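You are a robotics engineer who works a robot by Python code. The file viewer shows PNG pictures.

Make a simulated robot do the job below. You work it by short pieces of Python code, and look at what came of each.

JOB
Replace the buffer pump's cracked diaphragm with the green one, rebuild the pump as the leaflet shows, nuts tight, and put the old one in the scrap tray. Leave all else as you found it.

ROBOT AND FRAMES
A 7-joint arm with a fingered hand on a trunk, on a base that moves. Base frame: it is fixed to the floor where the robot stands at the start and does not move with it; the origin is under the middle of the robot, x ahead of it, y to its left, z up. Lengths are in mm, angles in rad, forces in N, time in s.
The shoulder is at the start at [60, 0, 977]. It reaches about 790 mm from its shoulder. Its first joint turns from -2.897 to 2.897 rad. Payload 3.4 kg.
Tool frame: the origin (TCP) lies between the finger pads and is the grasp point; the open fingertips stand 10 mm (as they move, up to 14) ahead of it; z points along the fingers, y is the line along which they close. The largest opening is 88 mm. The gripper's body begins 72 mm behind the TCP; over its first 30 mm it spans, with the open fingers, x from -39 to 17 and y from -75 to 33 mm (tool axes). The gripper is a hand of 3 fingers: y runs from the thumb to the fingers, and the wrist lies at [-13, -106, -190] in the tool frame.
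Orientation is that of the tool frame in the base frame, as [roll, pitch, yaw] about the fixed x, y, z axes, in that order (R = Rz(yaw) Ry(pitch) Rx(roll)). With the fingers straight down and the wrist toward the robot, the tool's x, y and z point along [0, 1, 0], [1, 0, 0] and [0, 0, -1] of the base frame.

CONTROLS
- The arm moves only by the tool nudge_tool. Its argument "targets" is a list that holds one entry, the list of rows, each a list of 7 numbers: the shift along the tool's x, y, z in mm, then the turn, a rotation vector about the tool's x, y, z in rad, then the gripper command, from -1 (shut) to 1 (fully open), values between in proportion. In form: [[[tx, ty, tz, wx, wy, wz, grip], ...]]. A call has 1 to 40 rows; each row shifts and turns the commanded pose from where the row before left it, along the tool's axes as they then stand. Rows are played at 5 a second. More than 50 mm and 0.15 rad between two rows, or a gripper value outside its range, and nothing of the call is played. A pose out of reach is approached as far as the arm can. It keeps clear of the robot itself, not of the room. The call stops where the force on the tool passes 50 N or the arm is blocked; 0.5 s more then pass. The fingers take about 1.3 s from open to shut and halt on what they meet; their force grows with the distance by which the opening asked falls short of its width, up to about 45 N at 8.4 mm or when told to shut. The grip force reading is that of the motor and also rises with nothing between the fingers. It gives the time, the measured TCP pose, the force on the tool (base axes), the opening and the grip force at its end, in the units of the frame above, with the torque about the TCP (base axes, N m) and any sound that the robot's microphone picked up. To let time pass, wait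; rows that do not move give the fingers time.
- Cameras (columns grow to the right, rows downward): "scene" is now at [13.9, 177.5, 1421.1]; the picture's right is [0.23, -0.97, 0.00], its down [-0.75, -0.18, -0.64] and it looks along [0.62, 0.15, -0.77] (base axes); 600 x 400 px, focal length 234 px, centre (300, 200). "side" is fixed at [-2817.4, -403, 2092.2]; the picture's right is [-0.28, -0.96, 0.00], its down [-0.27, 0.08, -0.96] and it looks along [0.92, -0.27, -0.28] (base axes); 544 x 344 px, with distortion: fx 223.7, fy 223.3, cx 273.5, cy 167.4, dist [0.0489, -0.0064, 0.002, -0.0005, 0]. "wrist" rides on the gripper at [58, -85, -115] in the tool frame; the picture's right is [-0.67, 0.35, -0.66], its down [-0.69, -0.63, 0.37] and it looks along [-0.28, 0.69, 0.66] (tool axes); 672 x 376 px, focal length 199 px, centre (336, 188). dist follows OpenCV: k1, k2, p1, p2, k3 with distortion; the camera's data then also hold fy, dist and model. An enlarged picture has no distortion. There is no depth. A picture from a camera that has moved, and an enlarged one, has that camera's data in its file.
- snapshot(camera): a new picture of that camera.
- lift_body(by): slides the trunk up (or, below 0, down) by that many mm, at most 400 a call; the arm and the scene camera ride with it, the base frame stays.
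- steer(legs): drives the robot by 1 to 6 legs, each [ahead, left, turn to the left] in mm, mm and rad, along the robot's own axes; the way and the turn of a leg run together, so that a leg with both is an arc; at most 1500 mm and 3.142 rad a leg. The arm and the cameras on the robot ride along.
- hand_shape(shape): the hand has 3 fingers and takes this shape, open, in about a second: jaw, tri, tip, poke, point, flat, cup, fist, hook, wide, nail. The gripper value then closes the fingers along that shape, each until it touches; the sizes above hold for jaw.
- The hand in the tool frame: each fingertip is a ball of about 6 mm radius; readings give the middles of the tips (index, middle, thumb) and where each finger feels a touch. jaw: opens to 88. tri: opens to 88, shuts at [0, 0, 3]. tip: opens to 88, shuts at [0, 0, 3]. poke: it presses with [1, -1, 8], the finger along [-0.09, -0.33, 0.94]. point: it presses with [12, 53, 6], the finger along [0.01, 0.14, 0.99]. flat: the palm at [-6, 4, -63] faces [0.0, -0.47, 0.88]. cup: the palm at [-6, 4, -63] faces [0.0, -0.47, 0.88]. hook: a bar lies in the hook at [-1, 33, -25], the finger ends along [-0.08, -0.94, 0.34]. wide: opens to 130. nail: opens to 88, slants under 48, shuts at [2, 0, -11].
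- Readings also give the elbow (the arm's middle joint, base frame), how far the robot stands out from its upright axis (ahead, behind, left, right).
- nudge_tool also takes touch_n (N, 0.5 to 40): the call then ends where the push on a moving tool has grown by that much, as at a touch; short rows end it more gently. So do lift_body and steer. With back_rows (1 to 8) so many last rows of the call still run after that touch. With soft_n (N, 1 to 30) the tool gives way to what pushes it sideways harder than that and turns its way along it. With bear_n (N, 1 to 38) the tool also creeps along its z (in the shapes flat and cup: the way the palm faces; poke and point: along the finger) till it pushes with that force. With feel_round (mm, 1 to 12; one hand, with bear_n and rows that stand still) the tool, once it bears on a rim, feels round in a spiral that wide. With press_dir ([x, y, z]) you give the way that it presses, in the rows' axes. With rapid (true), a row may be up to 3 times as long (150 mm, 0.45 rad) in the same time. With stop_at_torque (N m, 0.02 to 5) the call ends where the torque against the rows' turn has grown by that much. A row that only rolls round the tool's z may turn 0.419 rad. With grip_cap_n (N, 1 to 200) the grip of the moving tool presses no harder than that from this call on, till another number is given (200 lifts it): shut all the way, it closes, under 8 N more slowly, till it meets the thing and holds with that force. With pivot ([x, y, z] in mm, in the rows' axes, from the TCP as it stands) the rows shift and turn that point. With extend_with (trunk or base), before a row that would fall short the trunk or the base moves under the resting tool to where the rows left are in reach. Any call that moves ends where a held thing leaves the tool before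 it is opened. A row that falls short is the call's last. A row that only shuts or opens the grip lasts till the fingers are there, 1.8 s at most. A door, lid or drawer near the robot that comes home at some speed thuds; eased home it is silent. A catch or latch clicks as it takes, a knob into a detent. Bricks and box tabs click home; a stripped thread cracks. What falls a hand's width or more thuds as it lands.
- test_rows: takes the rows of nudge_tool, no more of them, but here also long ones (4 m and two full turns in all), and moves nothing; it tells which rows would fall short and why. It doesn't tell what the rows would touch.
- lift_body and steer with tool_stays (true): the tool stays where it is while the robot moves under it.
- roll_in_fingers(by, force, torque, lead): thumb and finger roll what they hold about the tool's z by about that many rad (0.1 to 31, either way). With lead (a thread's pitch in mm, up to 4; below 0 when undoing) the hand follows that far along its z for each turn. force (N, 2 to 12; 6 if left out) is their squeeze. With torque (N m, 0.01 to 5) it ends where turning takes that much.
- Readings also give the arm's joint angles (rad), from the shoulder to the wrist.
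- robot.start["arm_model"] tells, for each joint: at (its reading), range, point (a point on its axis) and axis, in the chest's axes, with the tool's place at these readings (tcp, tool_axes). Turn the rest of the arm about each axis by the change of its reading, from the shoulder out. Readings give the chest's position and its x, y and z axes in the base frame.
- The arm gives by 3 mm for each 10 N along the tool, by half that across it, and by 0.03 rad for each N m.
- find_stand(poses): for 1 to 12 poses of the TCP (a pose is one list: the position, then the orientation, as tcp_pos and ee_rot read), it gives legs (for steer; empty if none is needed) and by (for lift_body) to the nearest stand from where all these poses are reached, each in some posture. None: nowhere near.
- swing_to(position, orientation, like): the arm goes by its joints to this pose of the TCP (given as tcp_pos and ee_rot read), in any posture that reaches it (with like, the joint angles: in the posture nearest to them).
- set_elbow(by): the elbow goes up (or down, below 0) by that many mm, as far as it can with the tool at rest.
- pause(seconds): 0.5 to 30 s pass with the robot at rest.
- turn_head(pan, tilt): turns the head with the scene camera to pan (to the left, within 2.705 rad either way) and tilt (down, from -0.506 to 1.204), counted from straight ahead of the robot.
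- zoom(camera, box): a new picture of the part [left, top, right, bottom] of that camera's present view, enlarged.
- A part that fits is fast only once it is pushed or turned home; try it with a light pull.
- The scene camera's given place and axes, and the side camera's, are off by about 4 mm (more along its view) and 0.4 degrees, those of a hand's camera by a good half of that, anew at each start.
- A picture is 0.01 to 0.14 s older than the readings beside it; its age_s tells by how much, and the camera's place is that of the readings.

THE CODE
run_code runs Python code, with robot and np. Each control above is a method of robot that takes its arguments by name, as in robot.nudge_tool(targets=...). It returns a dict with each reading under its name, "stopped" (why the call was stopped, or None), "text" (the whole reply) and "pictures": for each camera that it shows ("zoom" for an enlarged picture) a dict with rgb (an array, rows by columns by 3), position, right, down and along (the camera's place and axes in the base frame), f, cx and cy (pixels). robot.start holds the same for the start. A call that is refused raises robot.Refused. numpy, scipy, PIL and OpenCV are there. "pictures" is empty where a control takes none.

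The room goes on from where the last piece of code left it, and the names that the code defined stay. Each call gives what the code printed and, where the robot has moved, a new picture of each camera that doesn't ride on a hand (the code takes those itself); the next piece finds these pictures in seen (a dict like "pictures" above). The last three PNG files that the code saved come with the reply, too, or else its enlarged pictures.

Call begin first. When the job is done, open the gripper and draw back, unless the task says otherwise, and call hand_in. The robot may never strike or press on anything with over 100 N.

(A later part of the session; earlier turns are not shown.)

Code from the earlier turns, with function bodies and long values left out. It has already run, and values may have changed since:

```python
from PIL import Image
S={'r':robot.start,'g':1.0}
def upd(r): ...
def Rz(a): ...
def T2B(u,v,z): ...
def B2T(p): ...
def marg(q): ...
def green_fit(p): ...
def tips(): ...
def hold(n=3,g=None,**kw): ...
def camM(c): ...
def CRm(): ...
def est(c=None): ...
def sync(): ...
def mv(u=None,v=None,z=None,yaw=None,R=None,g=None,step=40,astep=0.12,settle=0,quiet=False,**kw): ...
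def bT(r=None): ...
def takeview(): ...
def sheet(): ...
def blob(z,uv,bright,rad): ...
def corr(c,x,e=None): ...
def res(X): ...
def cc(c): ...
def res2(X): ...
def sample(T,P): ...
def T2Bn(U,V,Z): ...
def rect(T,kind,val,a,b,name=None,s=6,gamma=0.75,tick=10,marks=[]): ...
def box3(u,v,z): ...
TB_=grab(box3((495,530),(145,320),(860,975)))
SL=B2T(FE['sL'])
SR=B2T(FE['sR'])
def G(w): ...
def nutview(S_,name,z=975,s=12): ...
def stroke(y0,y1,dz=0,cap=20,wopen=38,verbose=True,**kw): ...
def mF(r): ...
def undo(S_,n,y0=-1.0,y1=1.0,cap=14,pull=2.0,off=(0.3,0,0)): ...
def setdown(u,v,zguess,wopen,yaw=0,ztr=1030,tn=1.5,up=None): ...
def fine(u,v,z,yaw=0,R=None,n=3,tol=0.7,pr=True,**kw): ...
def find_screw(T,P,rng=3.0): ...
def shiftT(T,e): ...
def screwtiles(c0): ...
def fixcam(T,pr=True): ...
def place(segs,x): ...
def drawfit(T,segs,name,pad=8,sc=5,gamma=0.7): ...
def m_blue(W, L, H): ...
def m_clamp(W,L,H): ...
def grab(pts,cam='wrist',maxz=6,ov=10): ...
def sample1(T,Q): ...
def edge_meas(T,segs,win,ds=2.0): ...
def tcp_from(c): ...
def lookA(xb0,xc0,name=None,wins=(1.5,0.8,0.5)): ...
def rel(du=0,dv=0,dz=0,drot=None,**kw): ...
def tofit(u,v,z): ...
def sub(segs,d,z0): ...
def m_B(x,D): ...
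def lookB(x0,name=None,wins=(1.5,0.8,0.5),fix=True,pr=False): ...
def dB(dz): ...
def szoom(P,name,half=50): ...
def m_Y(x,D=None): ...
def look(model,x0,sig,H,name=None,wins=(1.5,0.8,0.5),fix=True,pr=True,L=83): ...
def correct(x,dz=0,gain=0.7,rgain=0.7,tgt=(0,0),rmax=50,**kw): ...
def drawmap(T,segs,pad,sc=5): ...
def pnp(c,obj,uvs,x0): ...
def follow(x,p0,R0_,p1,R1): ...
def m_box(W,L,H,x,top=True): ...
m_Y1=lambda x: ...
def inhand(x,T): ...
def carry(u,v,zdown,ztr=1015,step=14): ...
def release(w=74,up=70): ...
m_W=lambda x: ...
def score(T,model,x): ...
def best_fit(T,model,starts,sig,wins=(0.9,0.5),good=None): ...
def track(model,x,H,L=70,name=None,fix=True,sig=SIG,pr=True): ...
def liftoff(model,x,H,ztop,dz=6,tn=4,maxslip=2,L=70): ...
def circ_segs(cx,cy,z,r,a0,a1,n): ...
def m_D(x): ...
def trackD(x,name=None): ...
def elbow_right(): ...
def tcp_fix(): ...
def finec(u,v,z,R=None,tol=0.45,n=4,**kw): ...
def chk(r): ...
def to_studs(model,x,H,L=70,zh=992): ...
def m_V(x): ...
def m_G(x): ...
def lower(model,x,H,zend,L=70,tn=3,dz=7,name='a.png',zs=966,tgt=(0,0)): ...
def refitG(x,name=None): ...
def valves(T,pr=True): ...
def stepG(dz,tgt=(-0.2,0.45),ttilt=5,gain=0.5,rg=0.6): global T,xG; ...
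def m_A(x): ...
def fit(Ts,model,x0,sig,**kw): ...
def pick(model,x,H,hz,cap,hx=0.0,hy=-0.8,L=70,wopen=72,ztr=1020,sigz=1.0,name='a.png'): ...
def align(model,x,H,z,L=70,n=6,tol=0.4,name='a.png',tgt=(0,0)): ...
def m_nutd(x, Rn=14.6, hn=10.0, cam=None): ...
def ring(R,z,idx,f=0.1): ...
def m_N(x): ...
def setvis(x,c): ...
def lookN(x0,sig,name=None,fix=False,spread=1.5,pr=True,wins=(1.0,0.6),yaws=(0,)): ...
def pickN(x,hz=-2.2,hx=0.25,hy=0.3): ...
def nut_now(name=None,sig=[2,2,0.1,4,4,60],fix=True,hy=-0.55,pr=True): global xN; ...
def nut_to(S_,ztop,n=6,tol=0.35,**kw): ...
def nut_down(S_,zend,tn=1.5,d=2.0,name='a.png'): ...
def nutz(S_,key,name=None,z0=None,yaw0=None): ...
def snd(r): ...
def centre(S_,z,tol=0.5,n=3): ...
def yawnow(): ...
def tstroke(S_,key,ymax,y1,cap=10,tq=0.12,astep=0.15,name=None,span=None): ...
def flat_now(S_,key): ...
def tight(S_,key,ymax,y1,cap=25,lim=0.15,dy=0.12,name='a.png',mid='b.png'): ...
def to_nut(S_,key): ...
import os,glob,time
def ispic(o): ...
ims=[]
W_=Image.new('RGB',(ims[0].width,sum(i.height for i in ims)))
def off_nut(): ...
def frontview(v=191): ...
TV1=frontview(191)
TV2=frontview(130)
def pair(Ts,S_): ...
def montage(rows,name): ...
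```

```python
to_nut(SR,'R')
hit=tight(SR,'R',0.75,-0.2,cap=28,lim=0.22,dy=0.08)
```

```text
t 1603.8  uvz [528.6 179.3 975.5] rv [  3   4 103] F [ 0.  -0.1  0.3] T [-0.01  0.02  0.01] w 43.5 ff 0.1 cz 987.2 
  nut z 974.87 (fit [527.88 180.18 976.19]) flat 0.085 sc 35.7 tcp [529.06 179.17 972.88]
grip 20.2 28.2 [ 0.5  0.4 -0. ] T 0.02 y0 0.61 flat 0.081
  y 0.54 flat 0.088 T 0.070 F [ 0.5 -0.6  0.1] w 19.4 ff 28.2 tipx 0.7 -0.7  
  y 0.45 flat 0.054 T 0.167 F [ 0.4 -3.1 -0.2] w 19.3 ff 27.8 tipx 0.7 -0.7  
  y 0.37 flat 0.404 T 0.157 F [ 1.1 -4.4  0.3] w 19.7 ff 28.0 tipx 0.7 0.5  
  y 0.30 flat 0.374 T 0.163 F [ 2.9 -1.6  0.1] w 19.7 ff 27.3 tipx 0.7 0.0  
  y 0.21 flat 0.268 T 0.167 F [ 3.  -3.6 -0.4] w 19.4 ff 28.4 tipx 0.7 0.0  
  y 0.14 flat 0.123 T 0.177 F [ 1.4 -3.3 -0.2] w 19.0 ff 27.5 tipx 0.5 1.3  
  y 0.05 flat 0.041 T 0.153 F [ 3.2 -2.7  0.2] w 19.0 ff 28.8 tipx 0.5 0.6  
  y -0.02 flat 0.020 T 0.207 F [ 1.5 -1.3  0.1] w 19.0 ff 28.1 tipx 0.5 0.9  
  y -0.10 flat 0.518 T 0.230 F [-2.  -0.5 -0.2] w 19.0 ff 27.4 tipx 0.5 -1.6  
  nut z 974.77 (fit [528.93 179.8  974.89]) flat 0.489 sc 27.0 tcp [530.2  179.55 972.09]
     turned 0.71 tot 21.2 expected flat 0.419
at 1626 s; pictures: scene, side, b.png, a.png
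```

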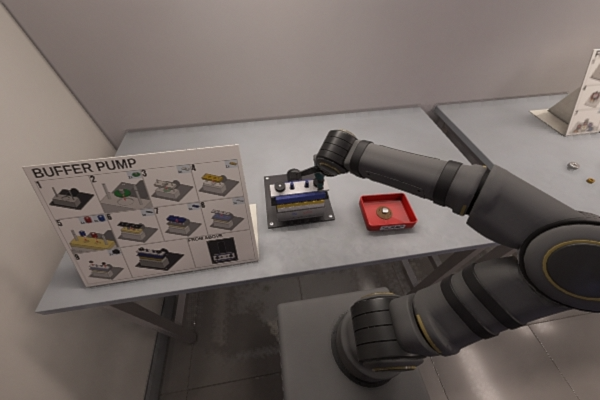

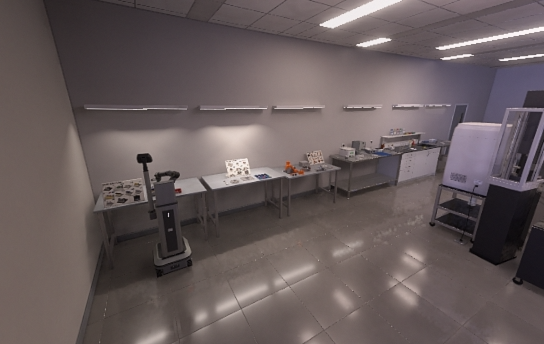

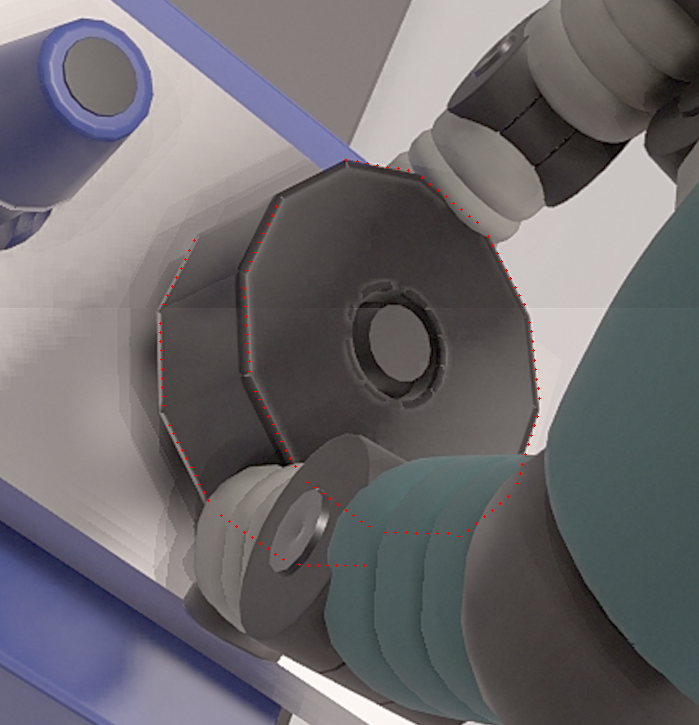

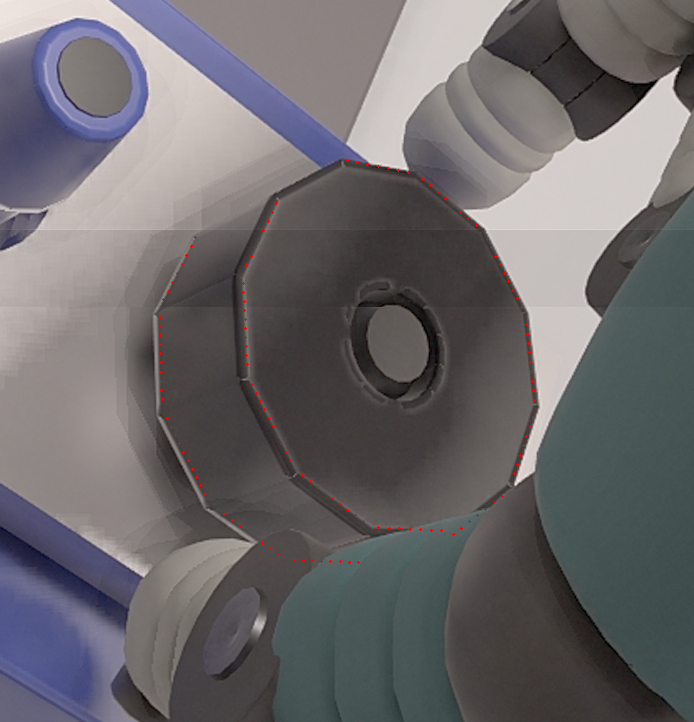

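```python
hit=tight(SR,'R',0.6,0.1,cap=30,lim=0.29,dy=0.05)
```

```text
grip 19.5 30.4 [ 2.  -3.8  0.3] T -0.03 y0 0.49 flat 0.503
  y 0.44 flat 0.520 T 0.010 F [ 4.9 -3.7 -0.1] w 19.4 ff 30.6 tipx -0.1 -1.6  
  y 0.39 flat 0.499 T 0.113 F [ 5.4 -5.8  0.1] w 19.3 ff 30.3 tipx -0.1 -1.4  
  y 0.35 flat 0.494 T 0.183 F [ 5.5 -4.8 -1.5] w 19.1 ff 30.3 tipx -0.1 -0.9  
  y 0.30 flat 0.463 T 0.207 F [ 5.7 -6.8 -0.2] w 19.1 ff 30.4 tipx -0.1 -1.5  
  y 0.25 flat 0.423 T 0.223 F [ 5.3 -7.9 -0. ] w 19.1 ff 30.3 tipx -0.1 -0.6  
  y 0.20 flat 0.371 T 0.250 F [ 4.9 -7.5 -1.6] w 19.1 ff 30.5 tipx -0.1 -0.6  
  y 0.15 flat 0.333 T 0.267 F [ 2.4 -9.7 -2. ] w 19.0 ff 29.4 tipx 0.3 -1.1  
  y 0.11 flat 0.293 T 0.273 F [  0.9 -10.5   0.2] w 18.9 ff 30.0 tipx 0.3 -1.1  
  nut z 974.85 (fit [528.23 179.94 975.7 ]) flat 0.303 sc 36.0 tcp [529.12 176.34 971.91]
     turned 0.38 tot 21.6 expected flat 0.109
at 1645 s; pictures: scene, side, b.png, a.png
```

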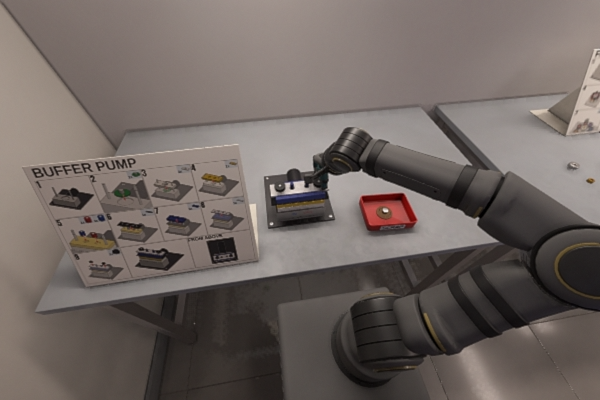

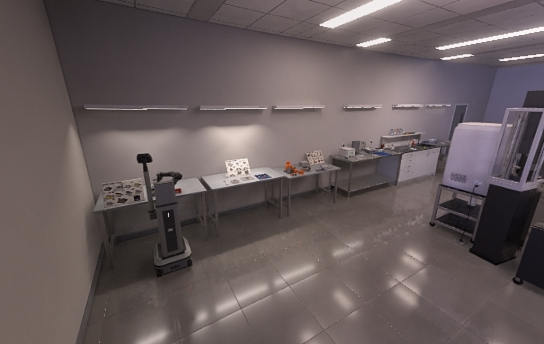

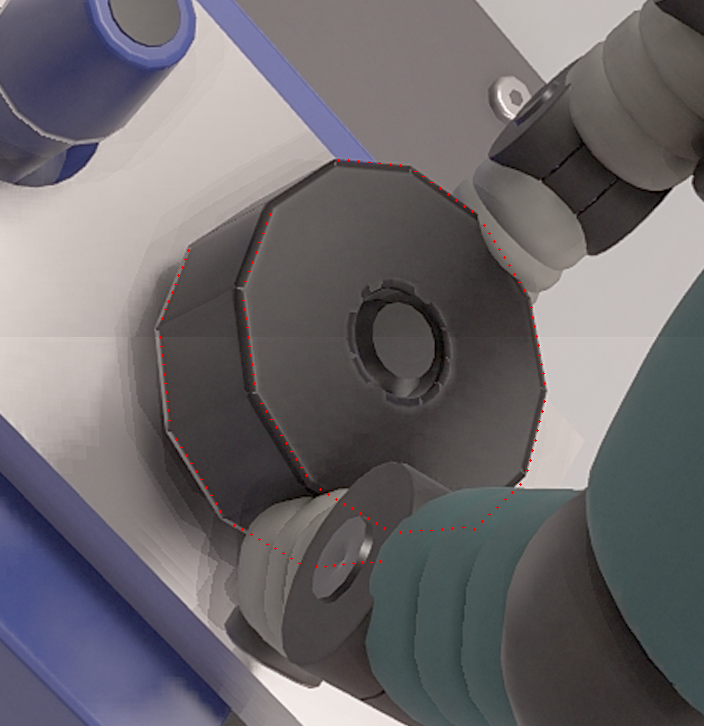

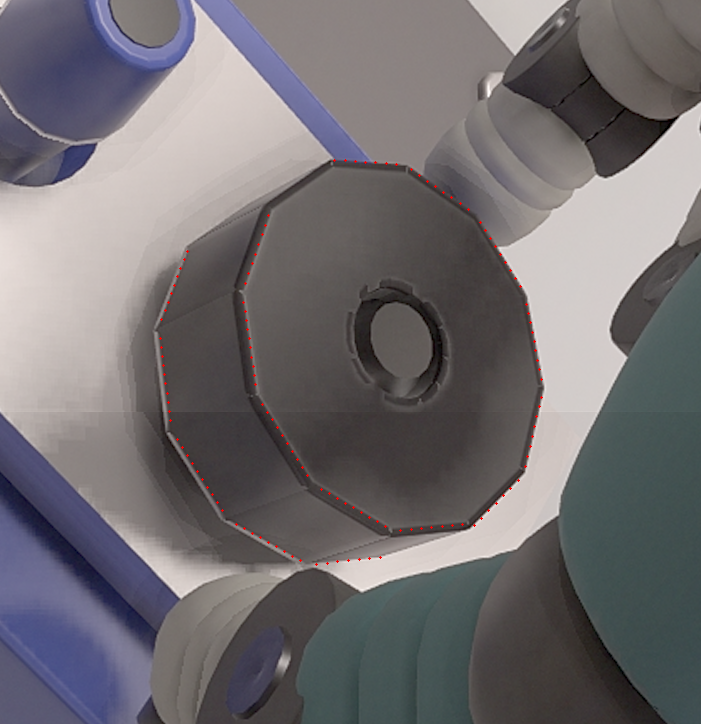

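```python
to_nut(SL,'L')
hit=tight(SL,'L',1.0,-0.1,cap=28,lim=0.235,dy=0.08)
```

```text
t 1655.3  uvz [529.7 282.4 975.2] rv [-1  3 96] F [-0.2  0.2 -0.2] T [0.   0.   0.02] w 42.7 ff 0.1 cz 986.0 
  nut z 974.83 (fit [528.28 284.   975.92]) flat 0.369 sc 32.8 tcp [529.13 283.4  972.2 ]
grip 19.2 28.2 [ 0.8 -0.   0. ] T -0.05 y0 0.89 flat 0.368
  y 0.81 flat 0.361 T -0.010 F [-0.3 -0.7  0.2] w 19.4 ff 27.7 tipx 0.8 -1.2  
  y 0.73 flat 0.345 T 0.080 F [ 0.4 -1.  -0.2] w 18.3 ff 28.1 tipx 0.8 -1.3  
  y 0.65 flat 0.265 T 0.127 F [ 1.6 -1.7  0.6] w 18.4 ff 28.0 tipx -0.3 -1.6  
  y 0.58 flat 0.122 T 0.147 F [ 1.2 -2.4  0.1] w 18.4 ff 27.5 tipx -0.3 -1.6  
  y 0.49 flat 0.015 T 0.167 F [ 2.8 -2.5 -0.4] w 18.5 ff 27.6 tipx -0.3 0.7  
  y 0.42 flat 0.489 T 0.170 F [ 3.8 -2.5 -0.3] w 18.4 ff 28.2 tipx -0.3 -0.1  
  y 0.33 flat 0.473 T 0.147 F [ 1.6 -1.7  0.4] w 18.2 ff 27.9 tipx -0.3 -0.1  
  y 0.26 flat 0.442 T 0.170 F [ 3.3 -1.  -0.2] w 18.1 ff 27.7 tipx -0.3 -2.0  
  y 0.17 flat 0.327 T 0.220 F [2.3 0.4 0. ] w 18.1 ff 27.9 tipx -0.3 -1.3  
  y 0.09 flat 0.207 T 0.227 F [ 1.1 -2.1  0.1] w 18.1 ff 27.8 tipx -0.3 0.8  
  y 0.01 flat 0.153 T 0.230 F [ 0.8 -2.1 -0.3] w 18.1 ff 27.9 tipx -0.3 0.6  
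  y -0.06 flat 0.142 T 0.260 F [ 1.1 -2.  -0.1] w 18.1 ff 28.0 tipx -0.3 -0.7  
  nut z 974.49 (fit [527.64 284.65 976.53]) flat 0.142 sc 30.3 tcp [528.96 284.07 973.17]
     turned 0.95 tot 21.3 expected flat 0.465
at 1685 s; pictures: scene, side, b.png, a.png
```

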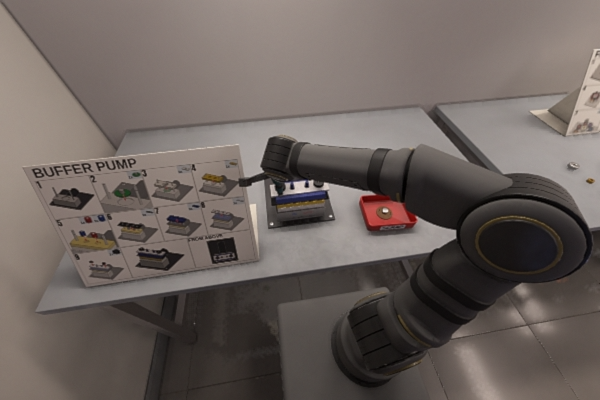

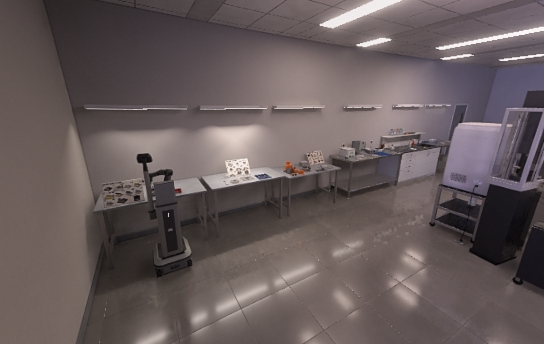

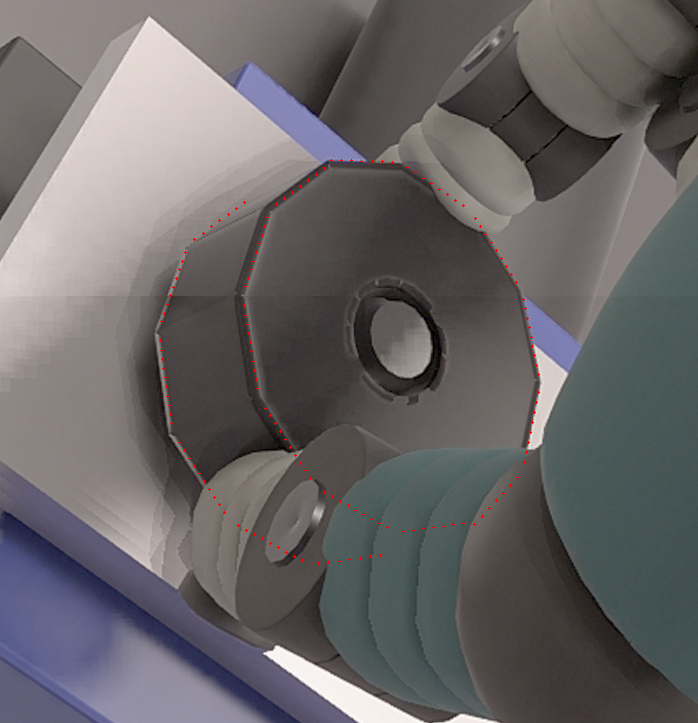

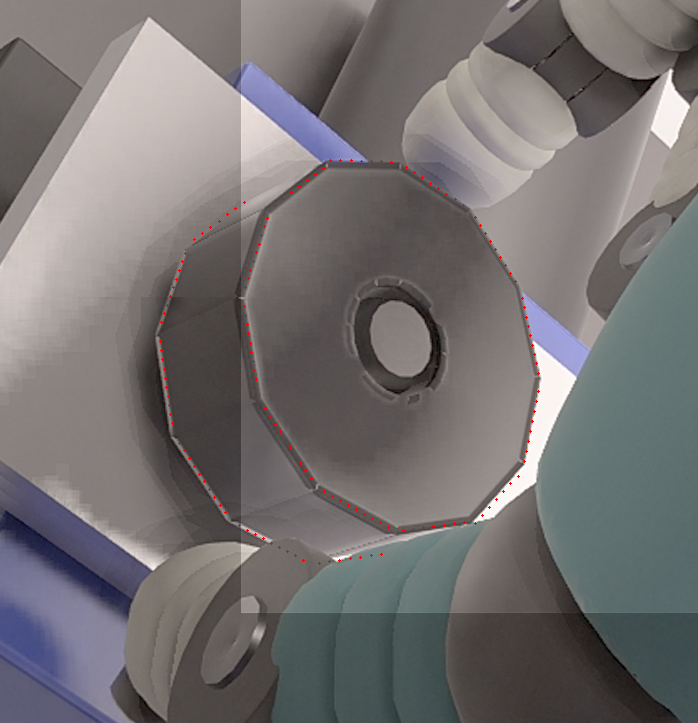

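```python
off_nut(); TV3=frontview(191); TV4=frontview(130)
montage([pair([TB_,TV3],SL),pair([TV2,TV4],SR)],'a.png')
mv(446,150,1005,yaw=0,step=25,quiet=True); mv(430,150,950,step=15,quiet=True,touch_n=4,settle=2)
T=fixcam(grab(box3((495,560),(150,313),(855,978))))
rect(T,'front',500.4,(140,323),(850,1010),'b.png',s=6,gamma=0.6)
mv(z=1010,step=20,quiet=True)
p=szoom(T2B(479,-21,860),'c.png',half=50)
```

```text
fix [('FL', 121), ('FR', 110)] e [ 0.37 -0.42  0.02] [-0.4 -0.4 -0.4] res 0.1
at 1713 s; pictures: scene, side, a.png, b.png, c.png
```

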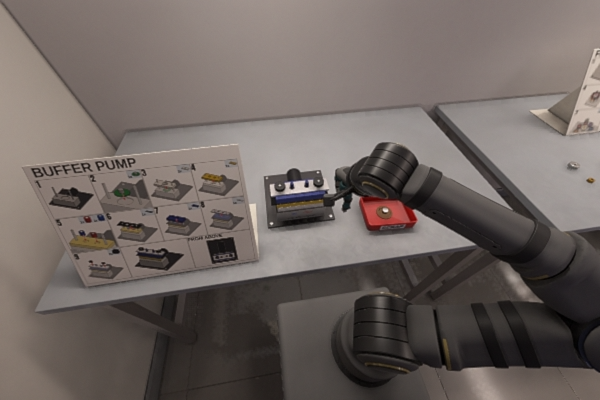

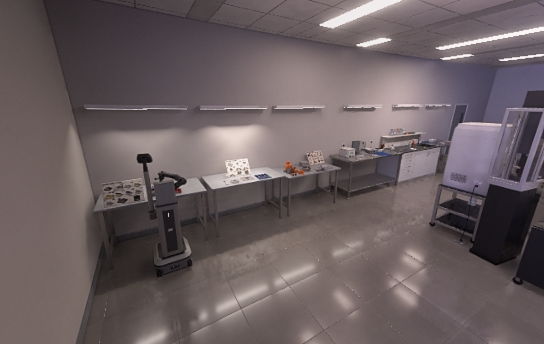

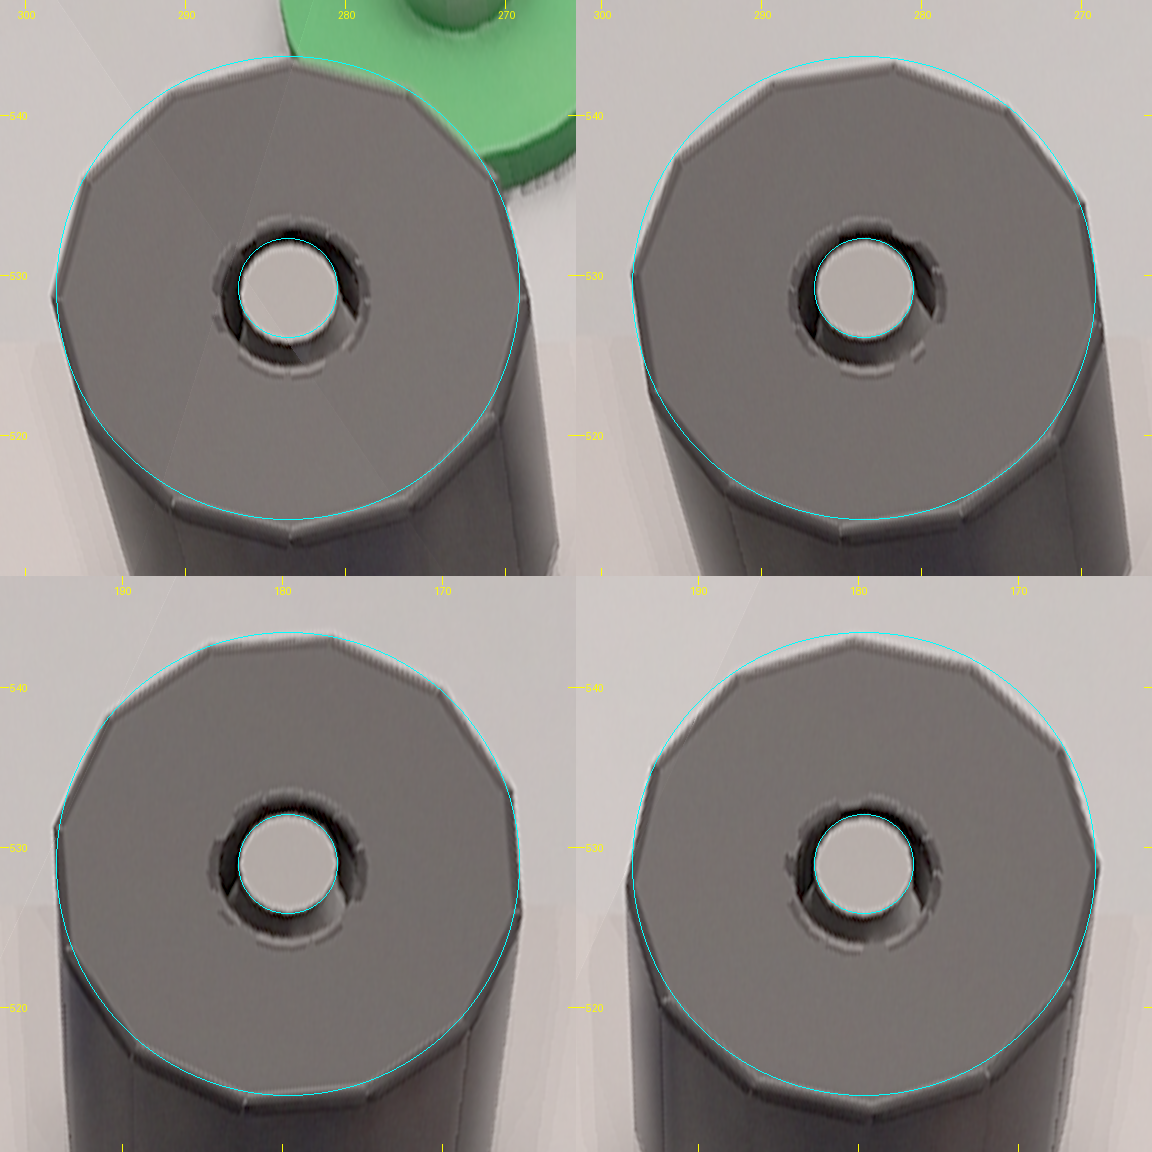

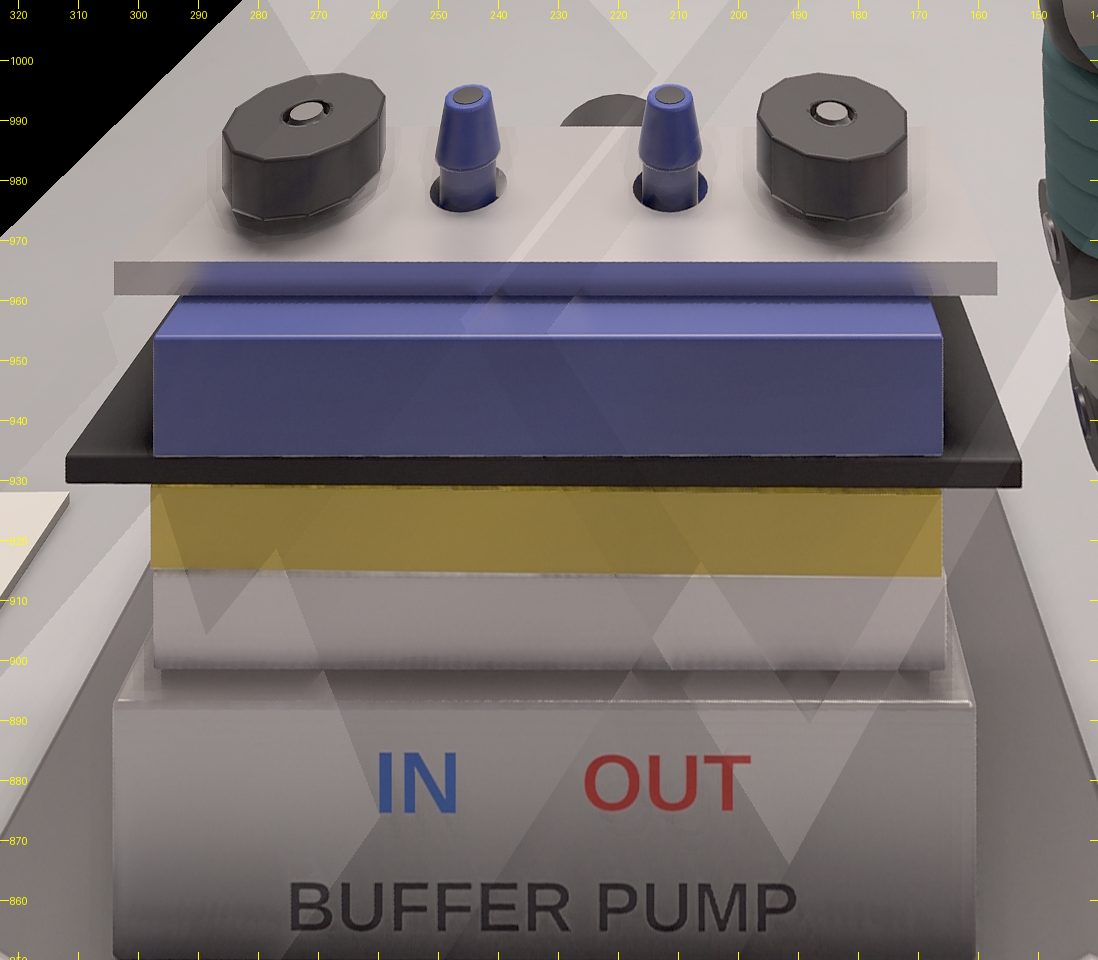

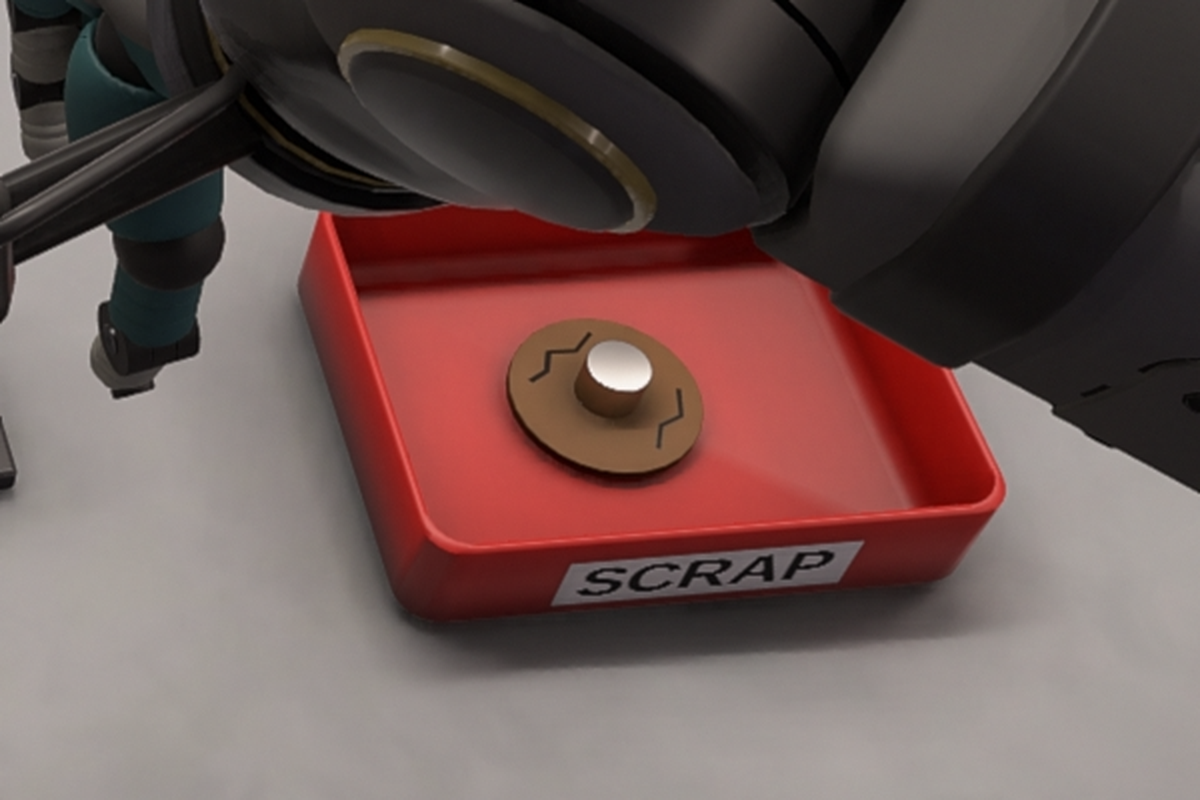

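```python
r=mv(440,90,1130,yaw=0,g=1,step=25,settle=3,touch_n=6)
upd(robot.hand_shape(shape='jaw')); S['g']=1; r=upd(robot.pause(seconds=3)); bT(); print(S['r']['joint angles'])
sc1=robot.snapshot(camera='scene')['pictures']['scene']
s00=robot.start['pictures']['scene']
a=rect([s00],'top',850,(-200,800),(320,950),None,s=1.1,gamma=0.8,tick=100); b=rect([sc1],'top',850,(-200,800),(320,950),None,s=1.1,gamma=0.8,tick=100)
montage([[a],[b]],'a.png')
p=szoom(T2B(540,231,920),'b.png',half=55)
```

```text
t 1718.9  uvz [ 439.3   86.7 1129.4] rv [ 6 -2  1] F [ 0.3  0.3 -0.1] T [-0.01 -0.03  0.02] w 80.6 ff 0.1 cz 988.1 
t 1723.0  uvz [ 439.2   86.7 1129.4] rv [ 6 -2  1] F [-0. -0.  0.] T [-0.01  0.    0.  ] w 81.1 ff 0.1 cz 988.1 
[1.885, 1.038, 2.559, 1.944, -0.929, 1.527, 0.543]
at 1725 s; pictures: scene, side, a.png, b.png
```

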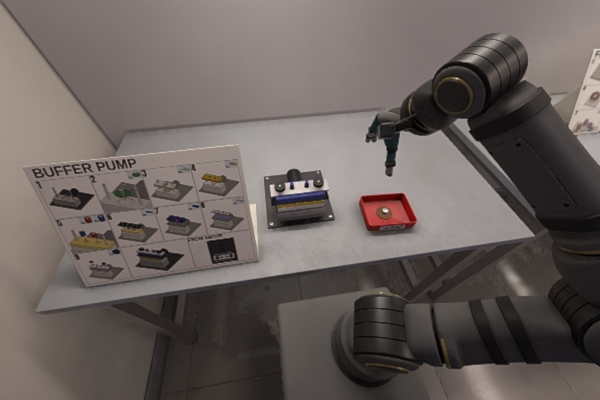

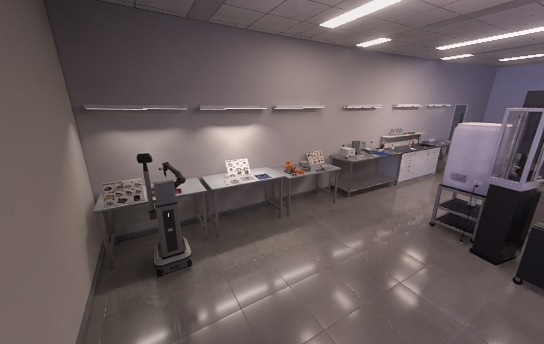

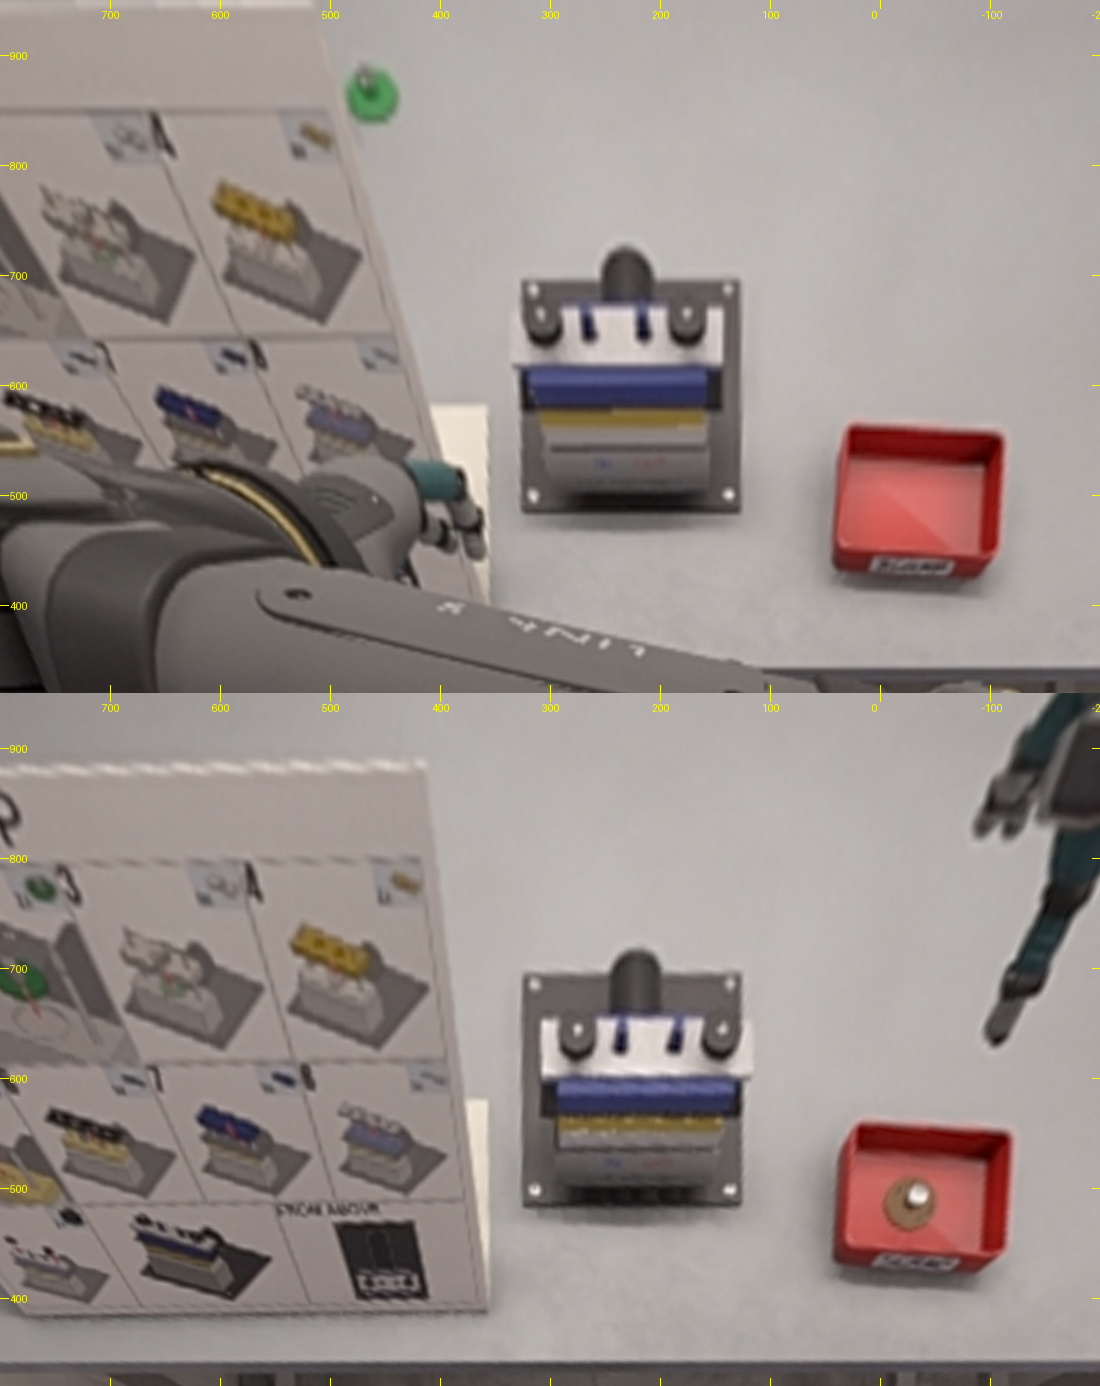

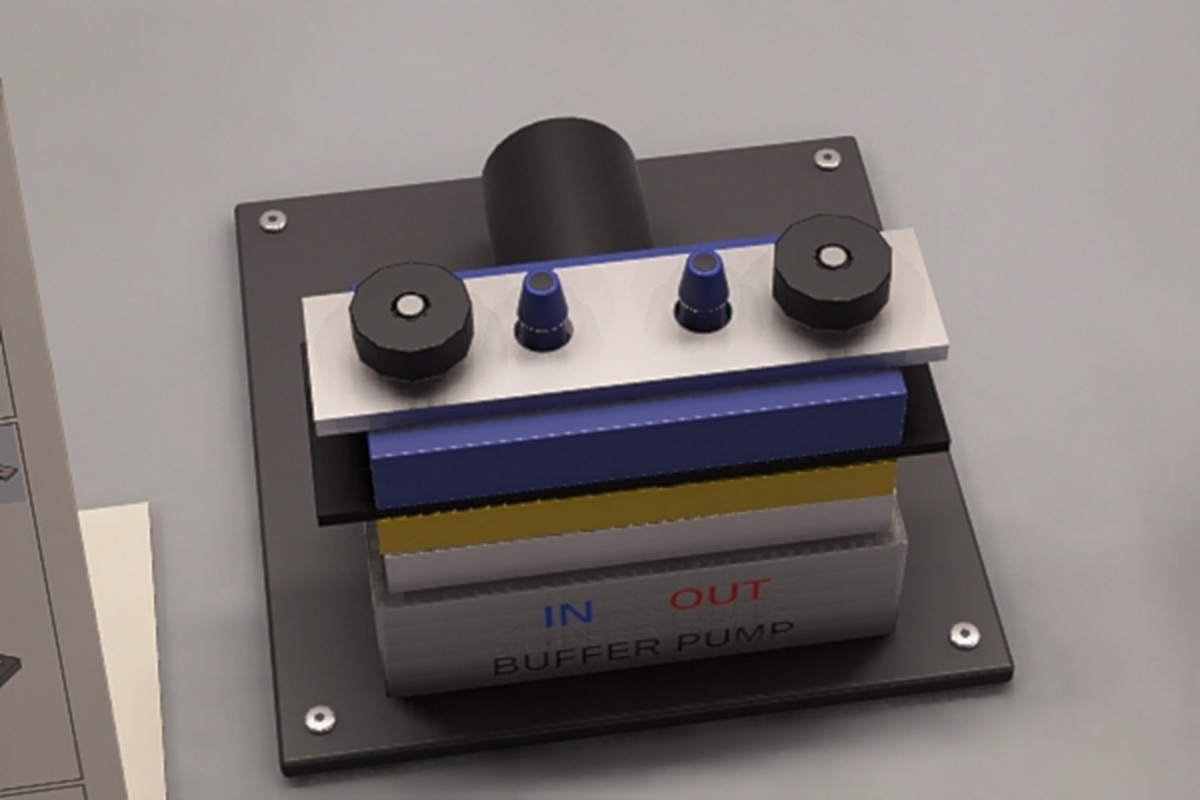

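Request:
hand_in()

```text
Handed in.
```

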